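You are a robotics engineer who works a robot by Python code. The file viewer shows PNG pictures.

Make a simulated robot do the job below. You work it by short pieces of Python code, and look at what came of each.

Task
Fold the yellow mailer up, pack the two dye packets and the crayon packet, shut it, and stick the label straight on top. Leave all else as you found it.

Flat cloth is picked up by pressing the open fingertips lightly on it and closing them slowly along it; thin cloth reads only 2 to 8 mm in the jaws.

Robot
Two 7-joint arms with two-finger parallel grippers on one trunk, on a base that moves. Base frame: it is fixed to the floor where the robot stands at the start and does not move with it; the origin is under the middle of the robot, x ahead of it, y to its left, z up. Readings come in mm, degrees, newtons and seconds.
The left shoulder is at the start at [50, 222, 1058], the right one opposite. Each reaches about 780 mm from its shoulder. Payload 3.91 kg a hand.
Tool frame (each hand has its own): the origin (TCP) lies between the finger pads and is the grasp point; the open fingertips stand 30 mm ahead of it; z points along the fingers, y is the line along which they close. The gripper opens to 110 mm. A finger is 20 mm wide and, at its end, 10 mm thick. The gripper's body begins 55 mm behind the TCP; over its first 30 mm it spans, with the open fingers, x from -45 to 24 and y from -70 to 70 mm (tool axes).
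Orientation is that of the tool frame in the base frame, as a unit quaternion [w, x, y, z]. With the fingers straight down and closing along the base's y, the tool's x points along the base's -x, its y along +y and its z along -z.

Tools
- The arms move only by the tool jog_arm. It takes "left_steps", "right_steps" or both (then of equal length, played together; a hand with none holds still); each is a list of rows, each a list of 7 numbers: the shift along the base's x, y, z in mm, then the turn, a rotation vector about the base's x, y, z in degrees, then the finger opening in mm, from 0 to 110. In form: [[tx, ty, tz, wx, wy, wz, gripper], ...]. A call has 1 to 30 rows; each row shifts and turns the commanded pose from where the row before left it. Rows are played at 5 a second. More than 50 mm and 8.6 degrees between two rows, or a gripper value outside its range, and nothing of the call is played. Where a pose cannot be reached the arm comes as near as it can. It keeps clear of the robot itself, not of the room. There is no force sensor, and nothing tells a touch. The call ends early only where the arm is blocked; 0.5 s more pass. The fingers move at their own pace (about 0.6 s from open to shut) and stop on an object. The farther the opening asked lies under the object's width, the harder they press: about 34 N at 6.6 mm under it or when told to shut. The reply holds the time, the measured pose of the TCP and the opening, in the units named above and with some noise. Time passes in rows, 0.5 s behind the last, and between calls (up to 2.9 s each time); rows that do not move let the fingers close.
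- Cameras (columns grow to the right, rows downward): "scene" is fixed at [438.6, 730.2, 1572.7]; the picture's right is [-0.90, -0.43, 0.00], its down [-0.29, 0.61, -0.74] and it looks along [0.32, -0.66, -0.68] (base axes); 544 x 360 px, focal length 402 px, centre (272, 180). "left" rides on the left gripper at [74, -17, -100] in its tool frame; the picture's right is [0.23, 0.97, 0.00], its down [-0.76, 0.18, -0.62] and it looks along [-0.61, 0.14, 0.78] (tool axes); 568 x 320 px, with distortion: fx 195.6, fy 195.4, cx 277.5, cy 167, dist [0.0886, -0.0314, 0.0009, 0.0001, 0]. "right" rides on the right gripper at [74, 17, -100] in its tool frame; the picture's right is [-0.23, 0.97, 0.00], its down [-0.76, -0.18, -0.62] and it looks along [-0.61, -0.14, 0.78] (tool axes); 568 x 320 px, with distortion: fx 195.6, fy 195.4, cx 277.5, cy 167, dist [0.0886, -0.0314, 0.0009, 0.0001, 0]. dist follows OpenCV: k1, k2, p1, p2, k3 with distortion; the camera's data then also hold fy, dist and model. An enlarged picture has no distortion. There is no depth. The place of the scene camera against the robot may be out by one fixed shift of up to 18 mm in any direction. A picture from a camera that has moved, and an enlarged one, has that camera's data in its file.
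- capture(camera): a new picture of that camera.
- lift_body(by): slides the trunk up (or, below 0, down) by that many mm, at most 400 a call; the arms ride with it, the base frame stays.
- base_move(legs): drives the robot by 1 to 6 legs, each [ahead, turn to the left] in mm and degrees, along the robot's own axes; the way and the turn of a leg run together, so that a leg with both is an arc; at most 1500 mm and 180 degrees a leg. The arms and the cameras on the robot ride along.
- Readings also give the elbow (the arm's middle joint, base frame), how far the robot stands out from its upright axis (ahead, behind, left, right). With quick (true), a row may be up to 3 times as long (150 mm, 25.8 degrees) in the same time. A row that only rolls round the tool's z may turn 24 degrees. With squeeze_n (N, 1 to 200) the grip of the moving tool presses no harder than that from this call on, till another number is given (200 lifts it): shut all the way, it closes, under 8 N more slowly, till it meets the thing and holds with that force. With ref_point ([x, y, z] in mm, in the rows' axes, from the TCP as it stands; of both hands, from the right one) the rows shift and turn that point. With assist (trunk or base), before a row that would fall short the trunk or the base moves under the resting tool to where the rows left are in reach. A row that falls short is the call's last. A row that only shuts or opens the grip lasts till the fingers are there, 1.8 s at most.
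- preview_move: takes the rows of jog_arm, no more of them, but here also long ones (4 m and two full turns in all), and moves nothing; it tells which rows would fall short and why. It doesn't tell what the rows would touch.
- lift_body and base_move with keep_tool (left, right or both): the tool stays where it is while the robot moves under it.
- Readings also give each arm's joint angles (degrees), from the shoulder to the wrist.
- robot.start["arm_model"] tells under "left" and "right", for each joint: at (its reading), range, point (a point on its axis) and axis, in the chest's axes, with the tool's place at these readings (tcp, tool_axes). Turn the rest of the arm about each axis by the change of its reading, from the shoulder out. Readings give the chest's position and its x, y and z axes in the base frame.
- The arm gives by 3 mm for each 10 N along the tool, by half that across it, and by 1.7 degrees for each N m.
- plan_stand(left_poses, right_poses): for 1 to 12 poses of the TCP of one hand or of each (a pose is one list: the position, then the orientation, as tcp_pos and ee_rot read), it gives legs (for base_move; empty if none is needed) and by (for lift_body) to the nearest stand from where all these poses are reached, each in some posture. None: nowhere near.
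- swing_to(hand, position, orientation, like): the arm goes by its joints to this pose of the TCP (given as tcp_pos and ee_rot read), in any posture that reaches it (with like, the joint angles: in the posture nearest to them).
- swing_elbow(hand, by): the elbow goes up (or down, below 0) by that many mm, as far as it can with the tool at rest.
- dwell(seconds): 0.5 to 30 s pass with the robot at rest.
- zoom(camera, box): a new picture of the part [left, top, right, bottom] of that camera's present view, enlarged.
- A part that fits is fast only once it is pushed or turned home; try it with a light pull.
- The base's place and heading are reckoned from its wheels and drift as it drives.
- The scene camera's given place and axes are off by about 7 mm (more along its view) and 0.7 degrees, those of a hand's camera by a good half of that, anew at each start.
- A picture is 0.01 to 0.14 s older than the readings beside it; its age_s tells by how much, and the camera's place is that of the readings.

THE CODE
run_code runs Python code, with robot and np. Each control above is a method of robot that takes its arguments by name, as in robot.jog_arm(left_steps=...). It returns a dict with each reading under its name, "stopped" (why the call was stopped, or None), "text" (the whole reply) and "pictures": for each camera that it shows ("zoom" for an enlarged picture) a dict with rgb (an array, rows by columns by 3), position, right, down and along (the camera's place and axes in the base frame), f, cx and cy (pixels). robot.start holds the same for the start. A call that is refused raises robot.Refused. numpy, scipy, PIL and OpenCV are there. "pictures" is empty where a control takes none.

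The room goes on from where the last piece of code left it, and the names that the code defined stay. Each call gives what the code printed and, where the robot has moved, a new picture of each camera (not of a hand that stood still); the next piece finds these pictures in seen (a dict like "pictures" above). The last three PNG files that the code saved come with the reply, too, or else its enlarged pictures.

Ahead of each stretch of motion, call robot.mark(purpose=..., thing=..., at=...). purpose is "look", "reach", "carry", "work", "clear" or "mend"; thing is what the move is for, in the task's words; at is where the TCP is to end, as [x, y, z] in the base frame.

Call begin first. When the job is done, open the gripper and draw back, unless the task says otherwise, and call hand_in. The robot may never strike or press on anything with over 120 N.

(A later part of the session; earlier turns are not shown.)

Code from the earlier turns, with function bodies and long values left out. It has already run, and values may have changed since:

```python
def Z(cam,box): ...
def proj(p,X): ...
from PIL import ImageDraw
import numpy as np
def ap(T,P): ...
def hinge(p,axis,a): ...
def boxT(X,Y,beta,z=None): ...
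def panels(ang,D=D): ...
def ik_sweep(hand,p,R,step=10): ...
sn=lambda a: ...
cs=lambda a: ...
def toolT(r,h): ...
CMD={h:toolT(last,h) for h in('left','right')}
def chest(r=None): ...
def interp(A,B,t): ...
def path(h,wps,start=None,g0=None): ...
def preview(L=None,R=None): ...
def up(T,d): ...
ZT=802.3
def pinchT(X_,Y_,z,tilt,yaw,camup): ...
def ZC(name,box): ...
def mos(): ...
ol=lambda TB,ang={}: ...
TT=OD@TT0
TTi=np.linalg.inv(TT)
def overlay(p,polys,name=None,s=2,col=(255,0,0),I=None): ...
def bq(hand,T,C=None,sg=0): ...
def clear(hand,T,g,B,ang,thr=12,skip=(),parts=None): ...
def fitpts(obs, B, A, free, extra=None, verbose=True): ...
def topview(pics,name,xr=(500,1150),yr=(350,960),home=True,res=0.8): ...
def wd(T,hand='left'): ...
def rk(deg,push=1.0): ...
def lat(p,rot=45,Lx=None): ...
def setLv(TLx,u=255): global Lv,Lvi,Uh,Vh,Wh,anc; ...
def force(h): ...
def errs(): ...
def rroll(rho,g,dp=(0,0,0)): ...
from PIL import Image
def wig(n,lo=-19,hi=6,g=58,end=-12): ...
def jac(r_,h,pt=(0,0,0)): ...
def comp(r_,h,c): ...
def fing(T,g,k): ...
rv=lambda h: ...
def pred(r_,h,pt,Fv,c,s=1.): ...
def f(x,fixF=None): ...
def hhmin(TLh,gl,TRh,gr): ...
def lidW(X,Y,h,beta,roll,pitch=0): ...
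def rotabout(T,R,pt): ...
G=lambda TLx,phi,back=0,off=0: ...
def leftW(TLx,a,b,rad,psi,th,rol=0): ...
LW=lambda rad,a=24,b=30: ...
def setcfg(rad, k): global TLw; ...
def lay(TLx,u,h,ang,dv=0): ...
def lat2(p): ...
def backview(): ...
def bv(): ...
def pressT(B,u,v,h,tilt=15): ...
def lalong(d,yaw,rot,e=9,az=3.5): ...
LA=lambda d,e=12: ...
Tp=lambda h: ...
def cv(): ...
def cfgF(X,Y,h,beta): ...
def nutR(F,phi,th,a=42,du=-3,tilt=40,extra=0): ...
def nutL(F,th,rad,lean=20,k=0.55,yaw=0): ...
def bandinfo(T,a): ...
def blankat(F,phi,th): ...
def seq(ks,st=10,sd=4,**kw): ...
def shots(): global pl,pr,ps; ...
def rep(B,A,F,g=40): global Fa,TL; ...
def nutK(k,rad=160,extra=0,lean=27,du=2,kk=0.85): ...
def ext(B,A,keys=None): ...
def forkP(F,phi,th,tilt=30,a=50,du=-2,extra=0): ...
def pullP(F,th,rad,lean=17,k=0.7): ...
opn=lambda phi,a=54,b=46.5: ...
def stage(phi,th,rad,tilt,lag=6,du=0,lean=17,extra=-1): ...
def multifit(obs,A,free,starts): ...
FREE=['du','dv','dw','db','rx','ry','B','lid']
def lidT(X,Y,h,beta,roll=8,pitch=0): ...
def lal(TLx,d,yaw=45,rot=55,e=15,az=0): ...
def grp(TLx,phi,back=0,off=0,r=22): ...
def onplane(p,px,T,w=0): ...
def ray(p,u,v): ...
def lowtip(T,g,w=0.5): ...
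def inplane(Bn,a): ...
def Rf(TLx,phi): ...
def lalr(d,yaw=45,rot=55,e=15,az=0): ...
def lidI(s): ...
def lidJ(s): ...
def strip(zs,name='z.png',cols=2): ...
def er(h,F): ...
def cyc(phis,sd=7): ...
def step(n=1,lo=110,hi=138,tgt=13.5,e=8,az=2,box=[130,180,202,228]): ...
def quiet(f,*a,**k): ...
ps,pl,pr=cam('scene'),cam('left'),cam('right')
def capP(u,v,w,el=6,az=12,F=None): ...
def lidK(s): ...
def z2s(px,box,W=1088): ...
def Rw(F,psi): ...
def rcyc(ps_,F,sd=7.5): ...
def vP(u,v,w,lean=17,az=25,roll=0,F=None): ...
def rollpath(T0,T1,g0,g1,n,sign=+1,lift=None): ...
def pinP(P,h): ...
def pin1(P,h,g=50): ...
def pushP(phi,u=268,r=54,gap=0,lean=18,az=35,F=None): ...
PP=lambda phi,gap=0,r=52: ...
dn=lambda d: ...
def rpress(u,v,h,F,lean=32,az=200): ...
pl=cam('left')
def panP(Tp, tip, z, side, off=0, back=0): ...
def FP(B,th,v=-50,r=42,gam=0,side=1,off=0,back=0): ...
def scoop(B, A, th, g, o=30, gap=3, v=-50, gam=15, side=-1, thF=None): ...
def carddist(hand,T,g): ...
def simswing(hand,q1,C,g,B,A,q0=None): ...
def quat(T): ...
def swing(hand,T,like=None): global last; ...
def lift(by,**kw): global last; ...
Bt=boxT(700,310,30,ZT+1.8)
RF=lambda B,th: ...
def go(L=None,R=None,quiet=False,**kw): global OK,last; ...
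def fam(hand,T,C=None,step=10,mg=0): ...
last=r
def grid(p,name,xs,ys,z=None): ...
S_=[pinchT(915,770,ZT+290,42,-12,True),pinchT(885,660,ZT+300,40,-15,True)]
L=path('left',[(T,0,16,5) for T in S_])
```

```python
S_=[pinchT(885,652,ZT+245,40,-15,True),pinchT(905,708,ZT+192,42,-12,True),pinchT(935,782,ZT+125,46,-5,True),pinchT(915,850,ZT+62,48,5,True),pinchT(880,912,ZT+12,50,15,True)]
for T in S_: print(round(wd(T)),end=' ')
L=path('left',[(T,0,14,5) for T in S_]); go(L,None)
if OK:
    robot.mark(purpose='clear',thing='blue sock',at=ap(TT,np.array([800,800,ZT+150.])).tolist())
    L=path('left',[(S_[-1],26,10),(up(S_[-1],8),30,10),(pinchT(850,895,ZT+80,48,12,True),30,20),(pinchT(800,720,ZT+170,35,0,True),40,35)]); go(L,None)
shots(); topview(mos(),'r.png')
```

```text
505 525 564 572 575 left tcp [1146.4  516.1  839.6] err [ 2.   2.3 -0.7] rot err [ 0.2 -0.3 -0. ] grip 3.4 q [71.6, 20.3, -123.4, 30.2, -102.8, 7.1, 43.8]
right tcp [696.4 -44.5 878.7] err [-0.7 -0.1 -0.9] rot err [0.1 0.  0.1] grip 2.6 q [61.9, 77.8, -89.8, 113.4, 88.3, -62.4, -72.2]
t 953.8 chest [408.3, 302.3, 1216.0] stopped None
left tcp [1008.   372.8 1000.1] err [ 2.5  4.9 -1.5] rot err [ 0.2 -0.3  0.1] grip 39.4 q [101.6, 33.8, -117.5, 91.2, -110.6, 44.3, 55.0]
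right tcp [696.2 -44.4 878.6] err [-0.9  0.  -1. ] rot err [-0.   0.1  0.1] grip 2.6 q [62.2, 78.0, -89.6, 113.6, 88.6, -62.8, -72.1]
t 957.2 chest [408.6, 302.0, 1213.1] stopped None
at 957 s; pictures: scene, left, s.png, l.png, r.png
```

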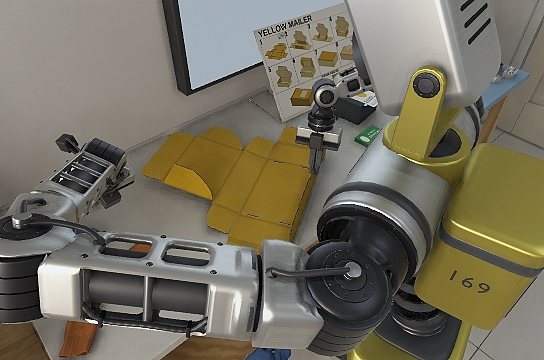

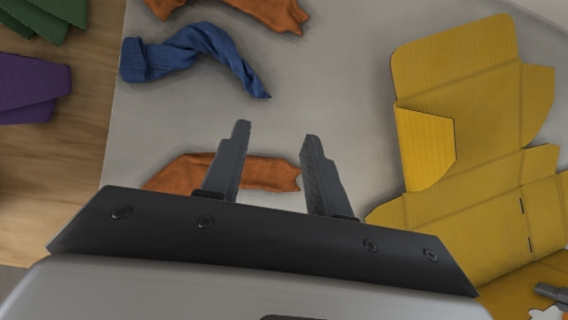

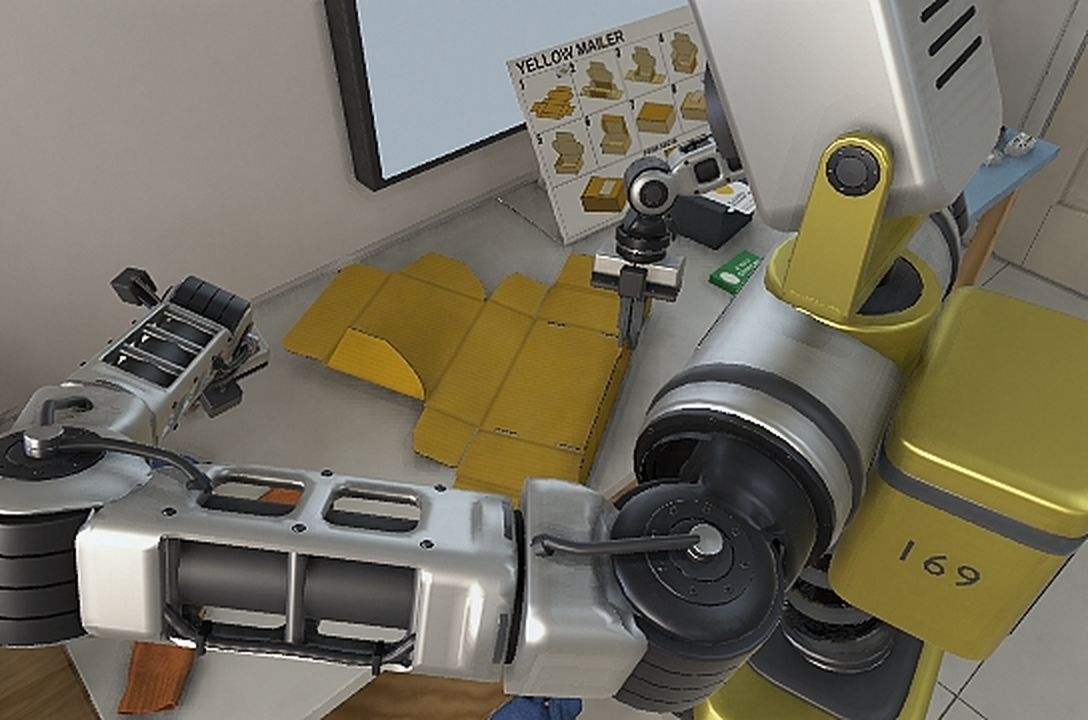

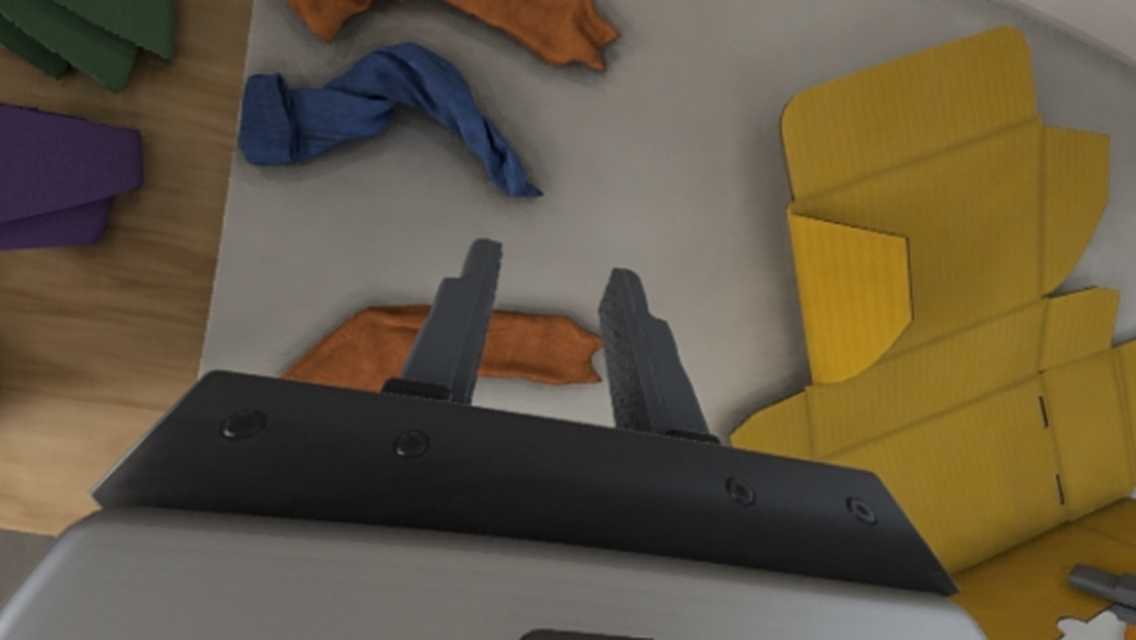

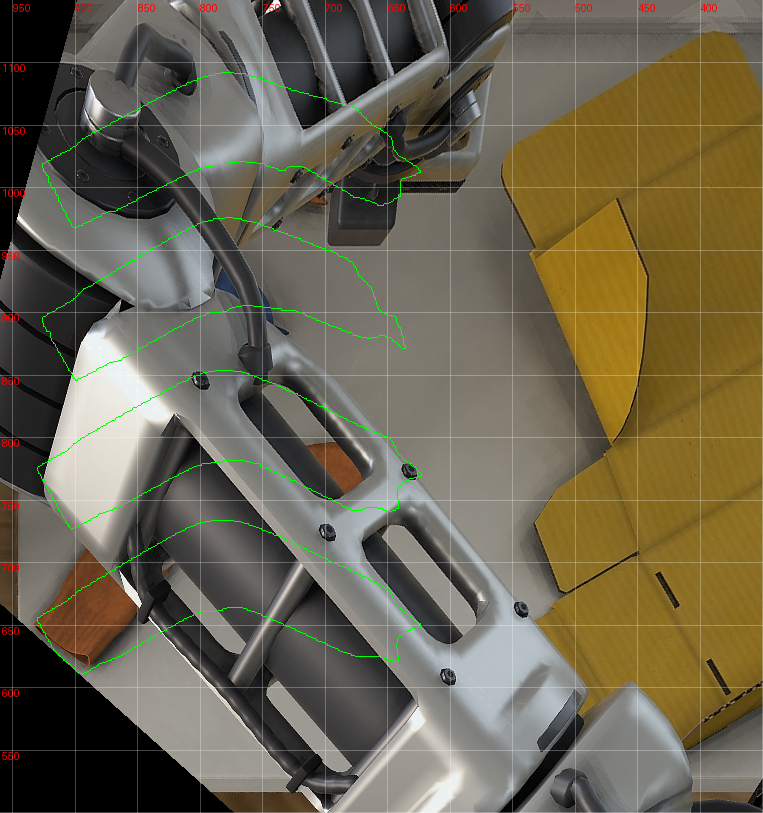

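```python
def EP(B,th,ep,dl=60,side=1,tip=(117,146),off=0,back=0,k='BL'):
    m=1 if k[0]=='B' else -1; s=1 if k[1]=='L' else -1
    return panP(B@panels({k[0]:th,'e'+k:ep})['e'+k][0],(m*tip[0],s*tip[1]),(-m*cs(dl),-s*sn(dl)),side,off,back)
def tiltF(B,phi): return B@hinge((-77,0,0),(0,-1,0),phi)
Btl=tiltF(Bt,18)
for side in(1,-1):
  print('side',side,'cam dir',np.round((np.linalg.inv(Bt)@EP(Bt,90,0,side=side))[:3,0],1))
  for B_,th,ep,thF in((Btl,10,0,55),(tiltF(Bt,9),45,0,55),(Bt,90,0,55),(Bt,133,0,50),(Bt,100,20,55),(Bt,75,60,60),(Bt,62,90,60),(Bt,62,120,60),(Bt,80,80,80)):
    T=EP(B_,th,ep,side=side); A={'B':th,'eBL':ep,'dL':105,'F':thF}
    print(th,ep,round(wd(T)),bq('left',T,None,1),bq('left',T,None,-1),clear('left',T,3,B_,A,15,skip=(('f+','eBL'),('f-','eBL'))),round(hhmin(T,3,RF(Bt,thF),3)),clear('right',RF(Bt,thF),3,Bt,A,25,skip=('F',)))
```

```text
side 1 cam dir [ 0.  -0.5  0.9]
10 0 542 (28, [69, 15, -118, 53, 11, 58, -62]) (29, [47, 16, -67, 53, 134, -65, 142]) [('body', 'table', 8)] 269 []
45 0 498 (27, [74, 21, -120, 72, 7, 35, -82]) (36, [50, 24, -77, 72, 128, -44, 132]) [] 263 []
90 0 433 (35, [67, 28, -111, 93, -97, 1, -18]) (25, [74, 25, -121, 93, -86, -6, -22]) [] 243 []
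133 0 402 (25, [56, 26, -113, 101, 138, 35, 59]) (33, [56, 26, -113, 101, -42, -35, -121]) [('body', 'iL', 0), ('body', 'table', -14), ('hous', 'iL', 5), ('hous', 'table', 7)] 227 []
100 20 391 (13, [73, 17, -130, 104, 150, 46, 106]) (25, [67, 22, -122, 104, -29, -43, -84]) [] 228 []
75 60 397 (8, [94, -13, -138, 103, -154, 63, 143]) (28, [69, 5, -114, 103, 13, -74, -69]) [] 154 []
62 90 476 (12, [64, -10, -98, 79, -145, 93, 109]) (13, [58, -10, -91, 79, 27, -96, -77]) [] 94 []
62 120 587 None None [] 48 []
80 80 447 (14, [21, -9, -71, 89, 149, 89, 75]) (17, [41, -5, -91, 89, -9, -96, -85]) [] 96 []
side -1 cam dir [-0.   0.5 -0.9]
10 0 542 (28, [69, 15, -118, 53, 11, 58, 118]) (29, [47, 16, -67, 53, 134, -65, -38]) [] 269 []
45 0 498 (27, [74, 21, -120, 72, 7, 35, 98]) (36, [50, 24, -77, 72, 128, -44, -48]) [] 263 []
90 0 433 (25, [74, 25, -121, 93, 94, 6, -22]) (35, [67, 28, -111, 93, 83, -1, -18]) [] 243 []
133 0 402 (25, [56, 26, -113, 101, 138, 35, -121]) (33, [56, 26, -113, 101, -42, -35, 59]) [('body', 'iL', 0), ('body', 'table', -1), ('hous', 'iL', 12), ('hous', 'table', 13), ('cam', 'iL', 6), ('cam', 'table', -10)] 227 []
100 20 391 (13, [73, 17, -130, 104, 150, 46, -74]) (25, [67, 22, -122, 104, -29, -43, 96]) [('cam', 'iL', 0), ('cam', 'table', 1)] 214 []
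75 60 397 (8, [94, -13, -138, 103, -154, 63, -37]) (28, [69, 5, -114, 103, 13, -74, 111]) [] 154 []
62 90 476 (12, [64, -10, -98, 79, -145, 93, -71]) (13, [58, -10, -91, 79, 27, -96, 103]) [] 97 []
62 120 587 None None [] 48 []
80 80 447 (14, [21, -9, -71, 89, 149, 89, -105]) (17, [41, -5, -91, 89, -9, -96, 95]) [('cam', 'F', 0), ('cam', 'eFL', 0)] 95 []
at 957 s; pictures: none, as the robot has not moved
```

```python
for (X_,Y_,be,dz) in((700,310,30,0),(690,320,38,0),(690,320,38,-40)):
 Bx=boxT(X_,Y_,be,ZT+1.8); C=up(chest(),dz)
 for dl,side in((42,1),(42,-1)):
  print('box',X_,Y_,be,dz,'dl',dl,'side',side)
  for B_,th,ep,thF in((tiltF(Bx,20),10,0,55),(Bx,90,0,55),(Bx,133,0,50),(Bx,88,45,70),(Bx,82,90,75),(Bx,82,120,75)):
    T=EP(B_,th,ep,dl,side,(123,150)); A={'B':th,'eBL':ep,'dL':105,'F':thF}
    print('  ',th,ep,bq('left',T,C,1),bq('left',T,C,-1),clear('left',T,3,B_,A,15,skip=(('f+','eBL'),('f-','eBL'))),round(hhmin(T,3,RF(Bx,thF),3)))
```

```text
box 700 310 30 0 dl 42 side 1
   10 0 (26, [70, 3, -115, 32, -7, 79, -50]) (27, [59, 4, -75, 32, 133, -84, 140]) [] 277
   90 0 (29, [81, 21, -118, 96, -114, 19, 14]) (27, [19, 4, -34, 96, 40, -76, 142]) [] 244
   133 0 None (26, [66, 16, -120, 109, -12, -60, -134]) [('body', 'iL', 10), ('body', 'table', 12)] 195
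   88 45 (9, [94, -4, -134, 106, -154, 53, 119]) (25, [81, 6, -121, 106, 24, -60, -79]) [] 154
   82 90 (11, [62, -12, -99, 82, -148, 96, 111]) (12, [56, -11, -92, 82, 23, -99, -75]) [] 77
   82 120 None None [('body', 'dL', 14), ('cam', 'dL', 0)] 17
box 700 310 30 0 dl 42 side -1
   10 0 (26, [70, 3, -115, 32, -7, 79, 130]) (27, [59, 4, -75, 32, 133, -84, -40]) [] 277
   90 0 (24, [19, 4, -34, 96, -140, 76, 142]) (29, [81, 21, -118, 96, 66, -19, 14]) [] 229
   133 0 None (26, [66, 16, -120, 109, -12, -60, 46]) [] 216
   88 45 (9, [94, -4, -134, 106, -154, 53, -61]) (25, [81, 6, -121, 106, 24, -60, 101]) [] 145
   82 90 (11, [62, -12, -99, 82, -148, 96, -69]) (12, [56, -11, -92, 82, 23, -99, 105]) [('body', 'dL', 0), ('hous', 'dL', 13)] 77
   82 120 None None [('body', 'dL', 0), ('hous', 'dL', 9)] 23
box 690 320 38 0 dl 42 side 1
   10 0 (27, [75, 19, -119, 64, -2, 57, -51]) (21, [54, 22, -77, 64, 133, -66, 151]) [] 277
   90 0 (26, [64, 30, -100, 108, -137, 36, 26]) (26, [81, 25, -120, 108, 33, -26, -129]) [] 244
   133 0 (8, [4, 15, -62, 113, 155, 54, -12]) (25, [62, 14, -121, 113, -12, -75, -131]) [('body', 'iL', 10)] 195
   88 45 (12, [92, -6, -133, 111, -152, 65, 126]) (25, [79, 4, -122, 111, 23, -72, -70]) [] 154
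   82 90 (10, [61, -12, -99, 84, -147, 103, 120]) (10, [61, -12, -99, 84, 33, -103, -60]) [] 77
   82 120 None None [('body', 'dL', 14), ('cam', 'dL', 0)] 17
box 690 320 38 0 dl 42 side -1
   10 0 (27, [75, 19, -119, 64, -2, 57, 129]) (30, [54, 22, -77, 64, 133, -66, -29]) [] 277
   90 0 (23, [73, 28, -111, 108, -141, 31, -142]) (26, [81, 25, -120, 108, 33, -26, 51]) [] 229
   133 0 (8, [-3, 11, -54, 113, 156, 51, 159]) (25, [62, 14, -121, 113, -12, -75, 49]) [] 216
   88 45 (12, [92, -6, -133, 111, -152, 65, -54]) (25, [79, 4, -122, 111, 23, -72, 110]) [] 145
   82 90 (10, [61, -12, -99, 84, -147, 103, -60]) (10, [61, -12, -99, 84, 33, -103, 120]) [('body', 'dL', 0), ('hous', 'dL', 13)] 77
   82 120 None None [('body', 'dL', 0), ('hous', 'dL', 9)] 23
box 690 320 38 -40 dl 42 side 1
   10 0 (27, [81, 22, -120, 71, -1, 55, -48]) (20, [63, 26, -87, 71, 144, -61, 152]) [] 277
   90 0 (28, [78, 29, -110, 113, -136, 34, 38]) (27, [87, 26, -119, 113, 39, -28, -130]) [] 244
   133 0 (5, [0, 11, -56, 119, 159, 59, -23]) (24, [68, 14, -120, 119, -7, -78, -131]) [('body', 'iL', 10)] 195
   88 45 (16, [99, -5, -130, 116, -146, 64, 126]) (27, [86, 4, -119, 116, 29, -73, -70]) [] 154
   82 90 (9, [73, -13, -103, 88, -133, 102, 127]) (9, [73, -13, -103, 88, 47, -102, -53]) [] 77
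   82 120 None None [('body', 'dL', 14), ('cam', 'dL', 0)] 17
box 690 320 38 -40 dl 42 side -1
   10 0 (27, [81, 22, -120, 71, -1, 55, 132]) (30, [57, 25, -77, 71, 133, -65, -23]) [] 277
   90 0 (28, [78, 29, -110, 113, -136, 34, -142]) (27, [87, 26, -119, 113, 39, -28, 50]) [] 229
   133 0 (5, [0, 11, -56, 119, 159, 59, 157]) (24, [68, 14, -120, 119, -7, -78, 49]) [] 216
   88 45 (16, [99, -5, -130, 116, -146, 64, -54]) (27, [86, 4, -119, 116, 29, -73, 110]) [] 145
   82 90 (9, [73, -13, -103, 88, -133, 102, -53]) (9, [73, -13, -103, 88, 47, -102, 127]) [('body', 'dL', 0), ('hous', 'dL', 13)] 77
   82 120 None None [('body', 'dL', 0), ('hous', 'dL', 9)] 23
at 957 s; pictures: none, as the robot has not moved
```

```python
Bx=boxT(692,318,36,ZT+1.8)
R=path('right',[(RF(interp(Bt,Bx,s),90-35*s),0,10,5) for s in np.linspace(0,1,8)[1:]]); preview(None,R)
robot.mark(purpose='work',thing='yellow mailer, lifting its rear by the front wall',at=RF(Bx,55)[:3,3].tolist())
go(None,R)
shots()
A43={'F':73,'dL':105,'B':10}; B43=tiltF(Bx,18)
overlay(ps,ol(B43,A43),'s.png'); overlay(pl,ol(B43,A43),'l.png'); overlay(pr,ol(B43,A43),'r.png')
```

```text
preview 14 rows: every row is in reach
left tcp [1008.2  373.1 1000.1] err [ 2.7  5.2 -1.5] rot err [ 0.  -0.1 -0. ] grip 39.4 q [101.5, 33.9, -117.5, 91.1, -110.6, 44.2, 54.9]
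right tcp [656.8 -52.6 865. ] err [-0.7 -1.5 -0.8] rot err [-0.1  0.2  0.3] grip 2.6 q [48.5, 96.3, -99.1, 123.6, 83.4, -10.7, -98.0]
t 960.2 chest [408.4, 301.9, 1213.1] stopped None
at 960 s; pictures: scene, right, s.png, l.png, r.png
```

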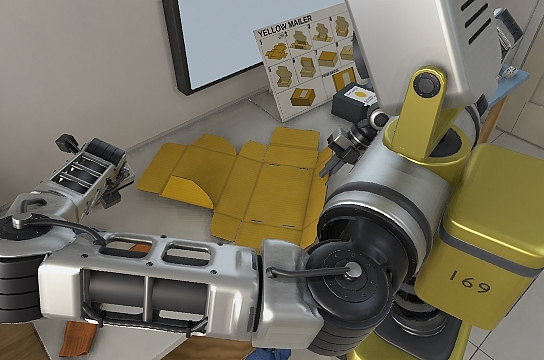

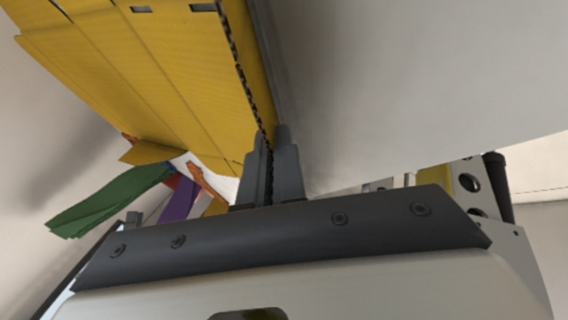

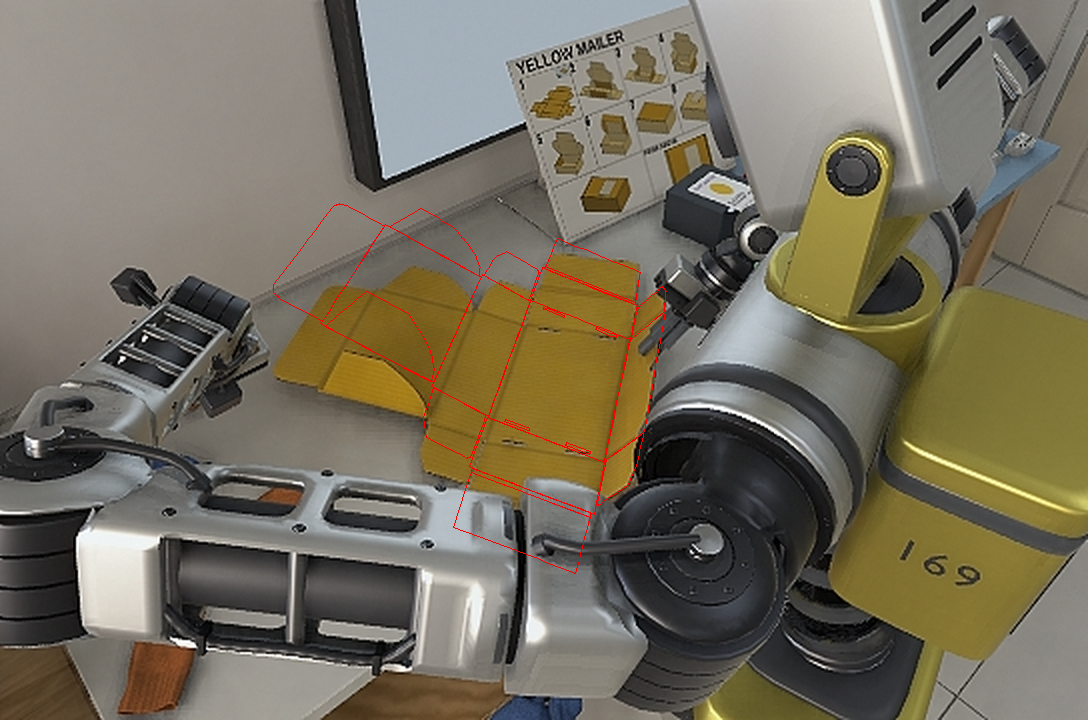

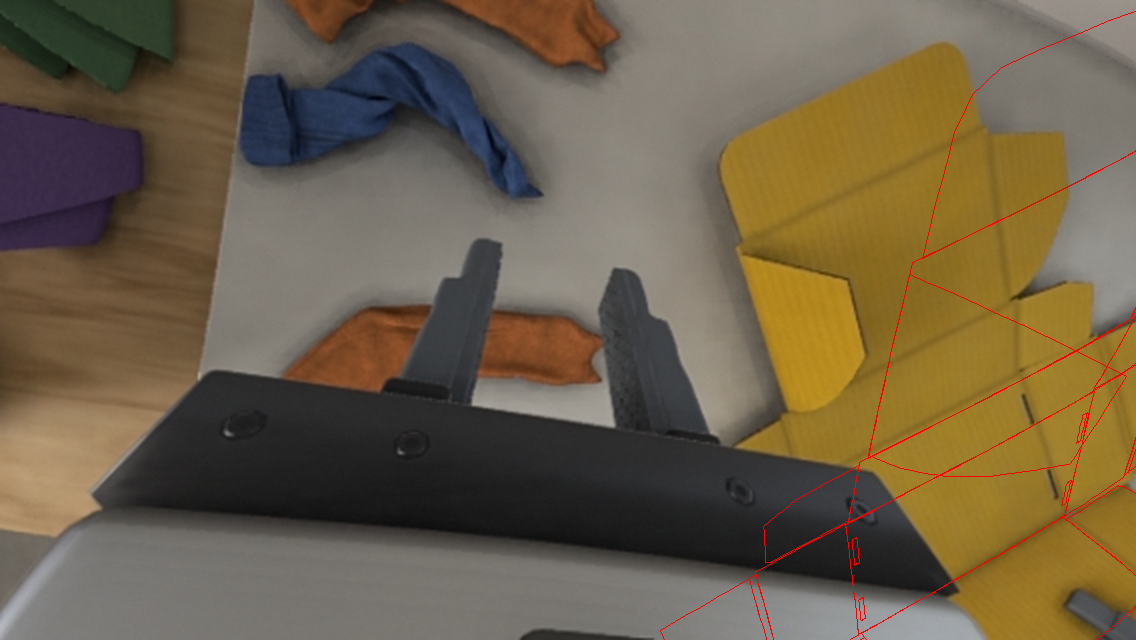

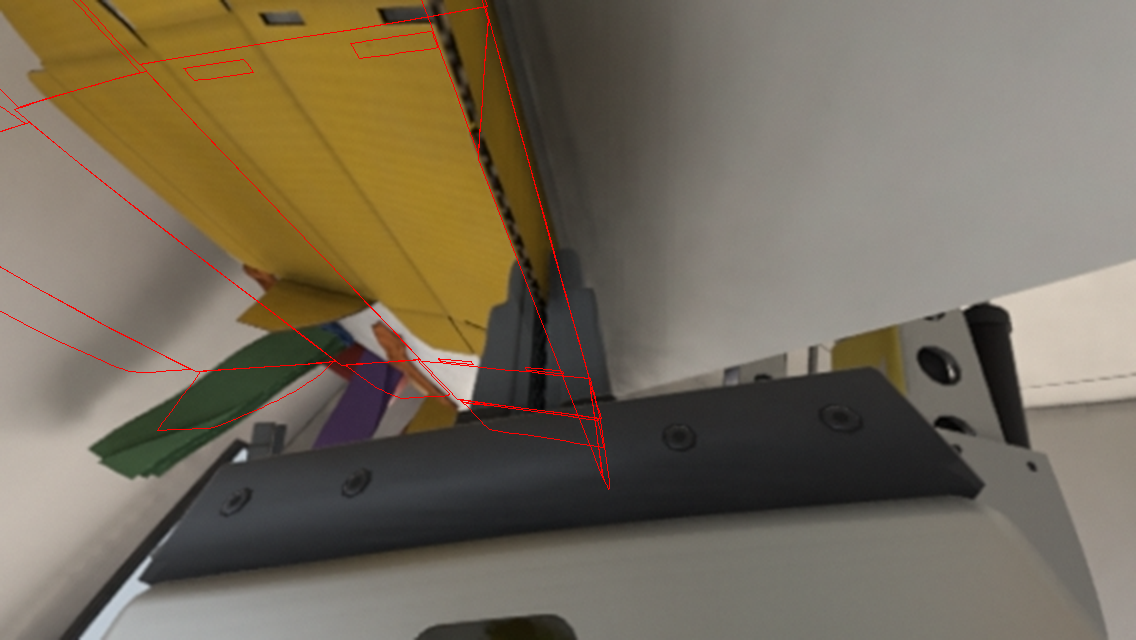

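```python
def DP(B,b,l,d,gam=8,tip=(243,137),off=0,back=0,side=1):
    return panP(B@panels({'B':b,'lid':l,'dL':d})['dL'][0],tip,(sn(gam),-cs(gam)),side,off,back)
PATH=[(10,0,88),(25,0,70),(50,-8,45),(90,-28,20),(115,-45,8),(135,-58,0),(110,-36,-15),(90,-15,-35),(88,-15,3)]
for b,l,d in PATH:
    T=DP(Bx,b,l,d); A={'B':b,'lid':l,'dL':d,'F':80}
    print(b,l,d,ap(TTi,T[:3,3]).round(),round(wd(T)),bq('left',T,None,1),bq('left',T,None,-1),clear('left',T,3,Bx,A,15,skip=(('f+','dL'),('f-','dL'))),round(hhmin(T,3,RF(Bx,80),3)),clear('right',RF(Bx,80),3,Bx,A,30,skip=('F',)))
print(last['left_joint angles'])
A43={'F':55,'dL':105,'B':10}
overlay(ps,ol(Bx,A43),'s.png'); overlay(pl,ol(Bx,A43),'l.png'); overlay(pr,ol(Bx,A43),'r.png')
```

```text
10 0 88 [810. 540. 889.] 547 (16, [75, -6, -95, 50, -117, 73, 83]) (16, [75, -6, -95, 50, 63, -73, -97]) [] 202 []
25 0 70 [779. 540. 922.] 451 (29, [90, 7, -118, 87, -133, 55, 122]) (29, [90, 7, -118, 87, 47, -55, -58]) [] 186 []
50 -8 45 [735. 534. 951.] 374 None (29, [82, 21, -118, 109, -5, -56, -39]) [] 192 []
90 -28 20 [676. 508. 966.] 361 (25, [66, 32, -114, 112, 124, 48, 147]) (32, [66, 32, -114, 112, -56, -48, -33]) [] 204 []
115 -45 8 [647. 490. 956.] 378 (36, [8, 25, -49, 108, -55, 8, -82]) (32, [61, 33, -115, 108, -81, -44, -22]) [] 185 []
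135 -58 0 [627. 477. 941.] 397 (41, [14, 29, -58, 103, -15, 17, -124]) (32, [58, 32, -115, 103, -100, -42, -14]) [] 176 []
110 -36 -15 [666. 503. 954.] 452 (28, [55, 32, -101, 87, 36, 43, -144]) (32, [63, 30, -112, 87, -132, -48, 29]) [] 194 []
90 -15 -35 [706. 521. 954.] 543 (28, [67, 15, -119, 52, 35, 79, -126]) (28, [34, 8, -38, 52, 135, -82, 88]) [] 214 []
88 -15 3 [676. 512. 963.] 405 (30, [28, 34, -67, 100, 18, 15, -142]) (32, [65, 34, -114, 100, -97, -41, -4]) [] 204 []
[101.5, 33.9, -117.5, 91.1, -110.6, 44.2, 54.9]
at 960 s; pictures: s.png, l.png, r.png
```

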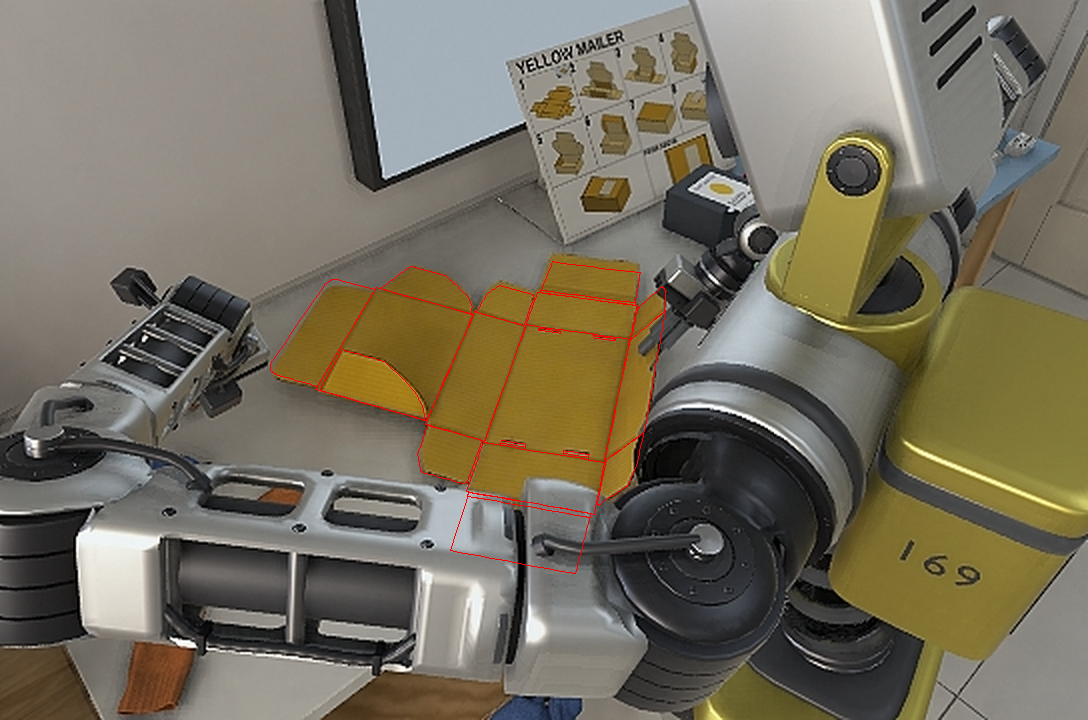

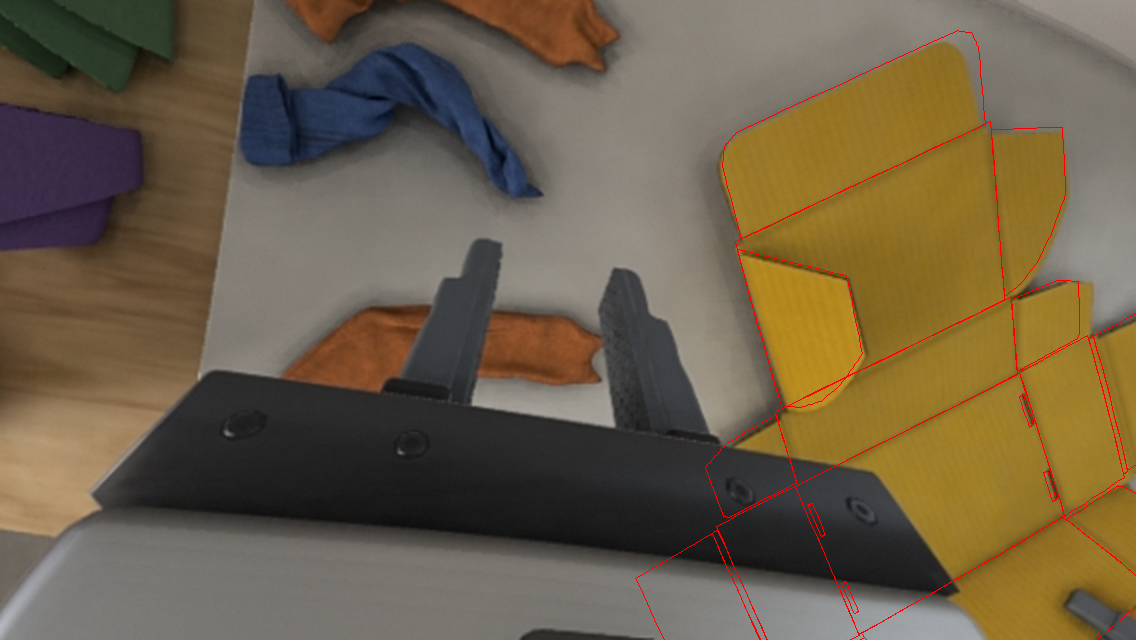

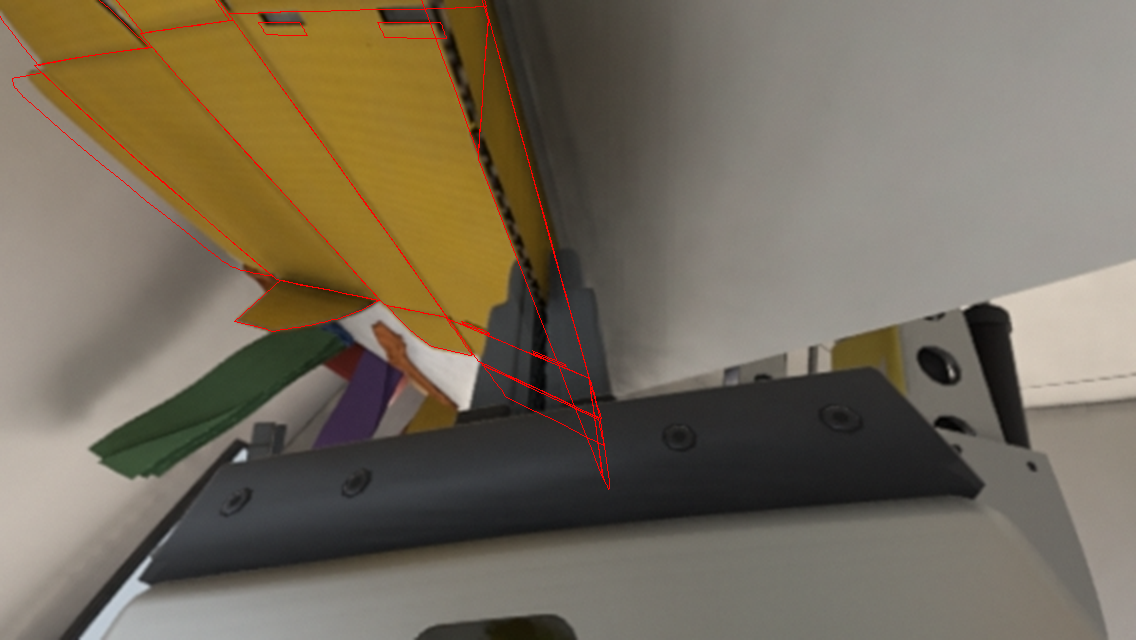

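```python
Tpre=DP(Bx,9,0,88,off=10,back=75)
fam('left',Tpre,mg=12)
q1=[88,0,-108,62,60,-75,-92]
Tl_=np.linalg.inv(chest())@Tpre
q1=min([k[1] for k in ik_sweep('left',Tl_[:3,3],Tl_[:3,:3],5)],key=lambda q:np.abs(q-q1).sum()); print(q1)
simswing('left',q1,chest(),40,Bx,{'B':9,'dL':105,'F':55})
print(clear('left',DP(Bx,9,0,88,off=13),44,Bx,{'B':9,'dL':105},15))
```

```text
14 [63, -9, -60, 59, 33, -96, -106] [315, 159, -122]
14 [63, -9, -60, 59, -147, 96, 74] [315, 159, -122]
16 [68, -7, -68, 59, 42, -93, -102] [324, 169, -104]
16 [68, -7, -68, 59, -138, 93, 78] [324, 169, -104]
17 [72, -5, -76, 59, 51, -89, -98] [332, 175, -84]
17 [72, -5, -76, 59, -129, 89, 82] [332, 175, -84]
18 [77, -4, -85, 59, 59, -85, -95] [338, 179, -63]
18 [77, -4, -85, 59, -121, 85, 85] [338, 179, -63]
18 [82, -4, -93, 59, 67, -81, -93] [342, 180, -41]
18 [82, -4, -93, 59, -113, 81, 87] [342, 180, -41]
18 [87, -5, -101, 59, 76, -76, -91] [344, 177, -19]
18 [87, -5, -101, 59, -104, 76, 89] [344, 177, -19]
16 [92, -6, -110, 59, 84, -71, -90] [344, 171, 2]
16 [92, -6, -110, 59, -96, 71, 90] [344, 171, 2]
14 [96, -8, -118, 59, 93, -66, -90] [341, 162, 22]
14 [96, -8, -118, 59, -87, 66, 90] [341, 162, 22]
12 [100, -11, -126, 59, 102, -61, -91] [337, 150, 41]
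12 [100, -11, -126, 59, -78, 61, 89] [337, 150, 41]
[  87.    -5.  -101.3   59.4   75.8  -75.9  -91.4]
0.0 [ 792.  725. 1001.] low 971 card 636 []
0.1 [ 800.  649. 1007.] low 971 card 568 []
0.2 [ 815.  585. 1034.] low 996 card 512 []
0.3 [ 839.  542. 1070.] low 1024 card 477 []
0.4 [ 869.  524. 1103.] low 1040 card 459 []
0.5 [ 899.  526. 1120.] low 1049 card 456 []
0.6 [ 920.  541. 1114.] low 1044 card 463 []
0.7 [ 924.  556. 1084.] low 1026 card 460 []
0.8 [ 905.  561. 1039.] low 1001 card 445 []
0.9 [862. 550. 992.] low 955 card 430 []
1.0 [798. 522. 959.] low 926 card 419 []
[('f+', 'dL', 15)]
at 960 s; pictures: none, as the robot has not moved
```

```python
robot.mark(purpose='reach',thing='left dust flap of the yellow mailer',at=DP(Bx,9,0,88)[:3,3].tolist())
swing('left',Tpre,q1)
shots()
A43={'F':55,'dL':105,'B':9}
overlay(ps,ol(Bx,A43),'s.png'); overlay(pl,ol(Bx,A43),'l.png')
```

```text
left tcp [936.5 183.6 957.4] err [-0.3  1.2 -0.5] rot err [-0.1  0.1 -0.1] grip 39.4 q [86.1, -4.8, -99.9, 59.5, 74.4, -76.7, -91.6]
right tcp [657.1 -52.1 865. ] err [-0.4 -1.  -0.8] rot err [-0.1  0.2  0.3] grip 2.6 q [48.5, 96.1, -99.0, 123.6, 83.4, -10.9, -97.9]
t 965.0 chest [408.5, 301.9, 1213.5] stopped None
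at 965 s; pictures: scene, left, r.png, s.png, l.png
```

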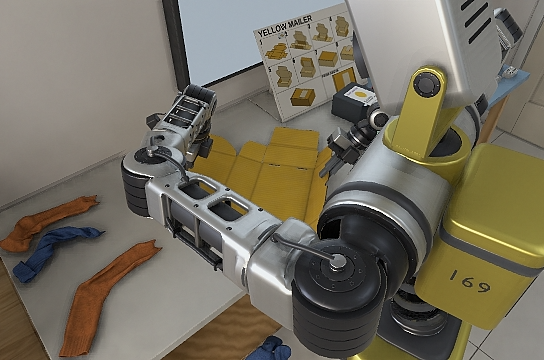

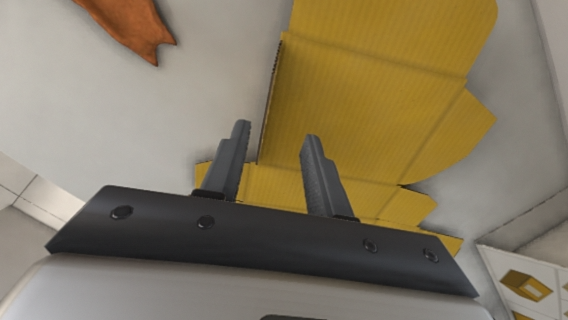

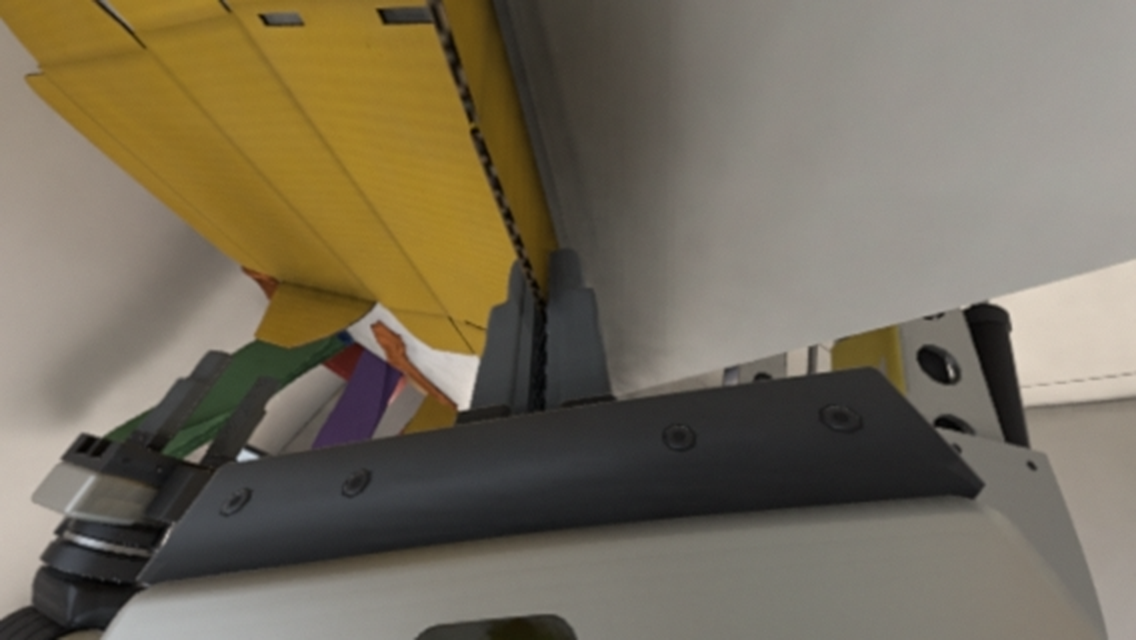

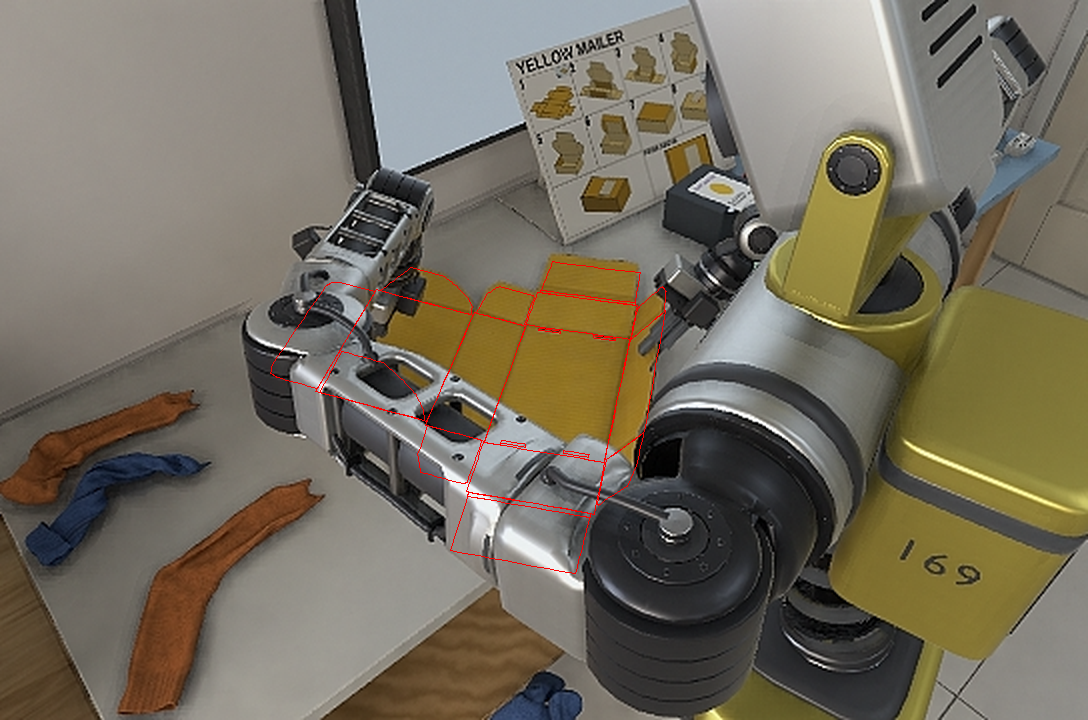

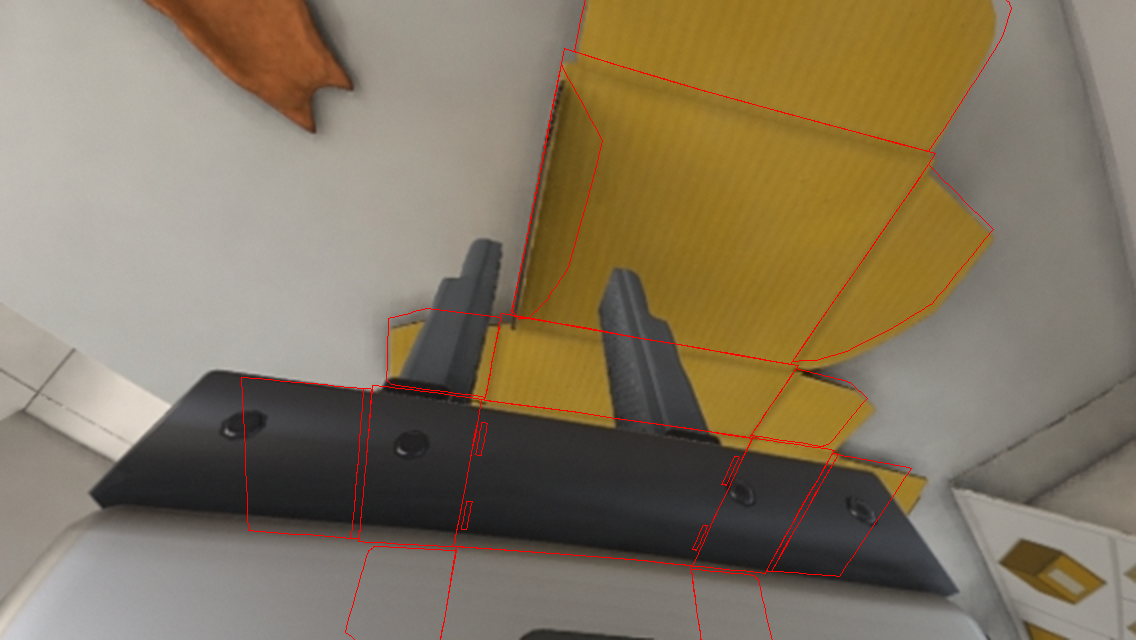

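```python
shots()
zl=ZC('left',[230,10,490,200]); 
overlay(zl,ol(Bx,{'F':55,'dL':90,'B':8}),'l.png',2)
overlay(pr,ol(Bx,{'F':55,'dL':90,'B':8}),'r.png',2)
```

```text
at 965 s; pictures: s.png, l.png, r.png
```

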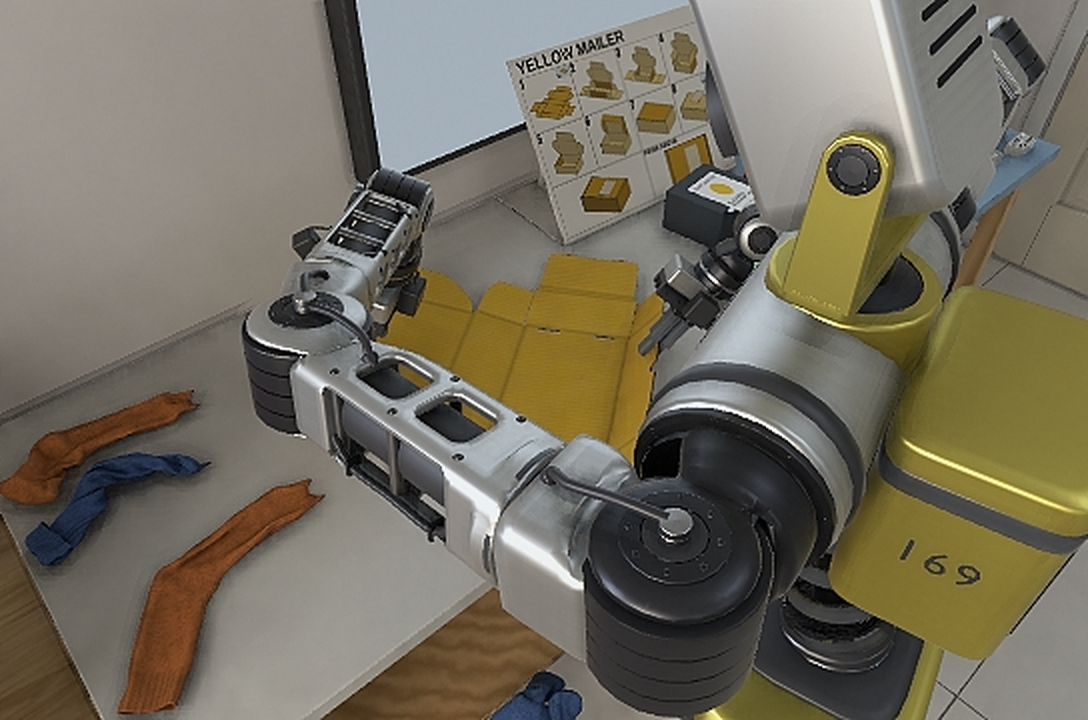

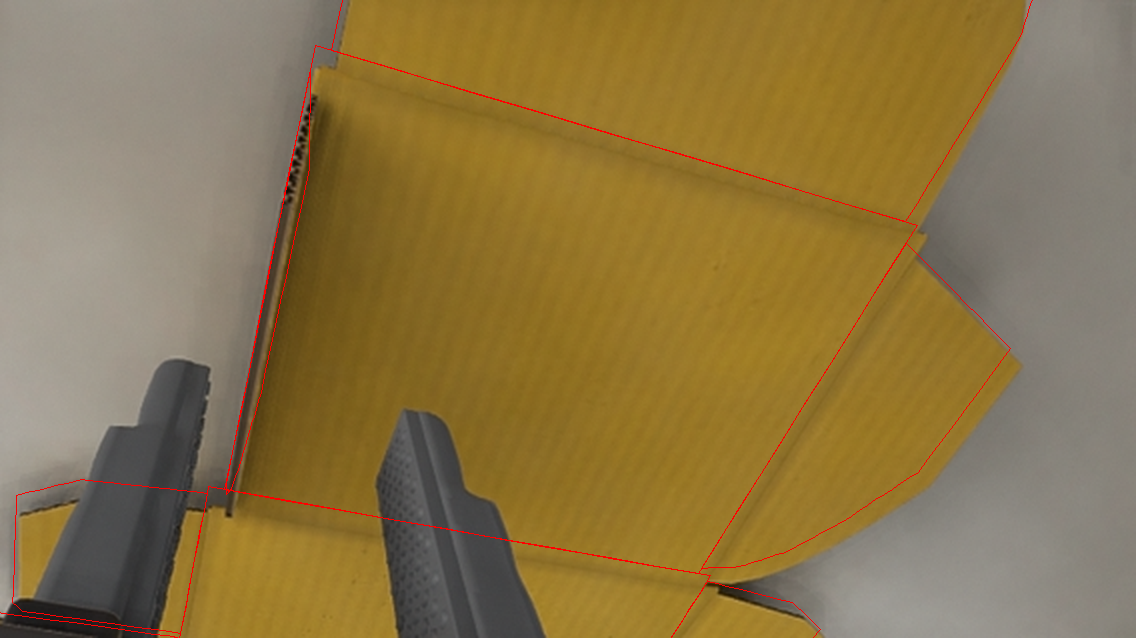

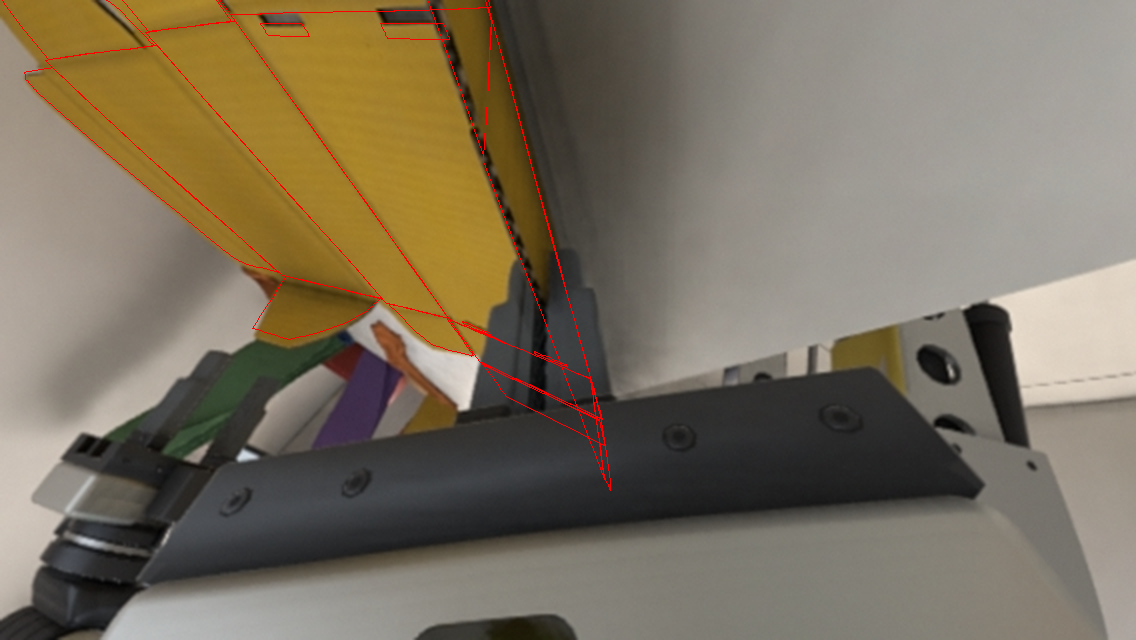

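```python
obs=[(zl,(316,67),'lid',(305,108.5)),(zl,(927,234),'lid',(305,-108.5)),(zl,(231,510),'lid',(155.5,108.5)),(zl,(706,584),'lid',(155.5,-108.5)),(zl,(288,203),'dL',(275.5,177)),(zl,(18,517),'eBL',(137,187.5)),
(pr,(255,337),'dL',(275.5,177)),(pr,(290,347),'dL',(221.5,177)),(pr,(374,303),'lid',(155.5,108.5)),(pr,(276,284),'lid',(305,108.5)),(pr,(283,19),'base',(40.4,-111.5)),(pr,(406,15),'base',(-40.4,-111.5)),(pr,(468,325),'base',(40.4,111.5)),
(ps,(549,329),'base',(40.4,-111.5)),(ps,(603,337),'base',(-40.4,-111.5))]
A44,B44=fitpts(obs,Bx,{'F':55,'dL':90,'B':8},FREE+['dL'])
print(ap(np.linalg.inv(Bx)@B44@panels(A44)['lid'][0],np.array([[155.5,108.5,0],[243,108.5,0]])),ap(panels({'B':8})['lid'][0],np.array([[155.5,108.5,0],[243,108.5,0]])))
```

```text
{'du': -3.2, 'dv': -4.8, 'dw': 1.6, 'db': 0.9, 'rx': 0.8, 'ry': 2.6, 'B': 15.0, 'lid': -3.2, 'dL': 84.3} res [-0. -2.  2.  2. -2.  0. -2. -1.  1. -2.  1.  2. -1.  1.  1.  2.  8.  0.  3. -2.  0. -2. -0. -0. 10.  3.  2.  1.  3. -2.]
[[148.7 105.9  16.6]
 [235.  107.1  30.6]] [[154.7 108.5  10.9]
 [241.4 108.5  23.1]]
at 965 s; pictures: none, as the robot has not moved
```

```python
CMD['left']=toolT(last,'left')
Tg=DP(Bx,9,0,87,tip=(240,138))
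L=path('left',[(DP(Bx,9,0,87,tip=(240,138),back=35),36,14),(Tg,34,12),(Tg,16,10),(Tg,0,10),(Tg,0,10)])
R=path('right',[(RF(Bx,th),0,10,5.1) for th in range(60,86,5)])
preview(L,R); go(L,R)
shots()
zl=ZC('left',[180,10,460,220]); 
overlay(zl,ol(Bx,{'F':85,'dL':87,'B':9}),'l.png',2)
overlay(pr,ol(Bx,{'F':85,'dL':87,'B':9}),'r.png',2)
```

```text
preview 9 rows: every row is in reach
left tcp [954.7 192.4 886.9] err [ 1.6 -2.7  0.5] rot err [0.2 0.2 0.4] grip 2.2 q [77.6, -6.5, -102.2, 49.6, 70.3, -68.4, -95.8]
right tcp [694.  -42.7 879.6] err [ 0.3 -0.4  0.3] rot err [ 0.2 -0.   0.3] grip 2.6 q [60.4, 80.2, -89.6, 115.8, 87.1, -57.8, -79.2]
t 967.4 chest [408.6, 302.2, 1217.2] stopped None
at 967 s; pictures: scene, right, left, s.png, l.png, r.png
```

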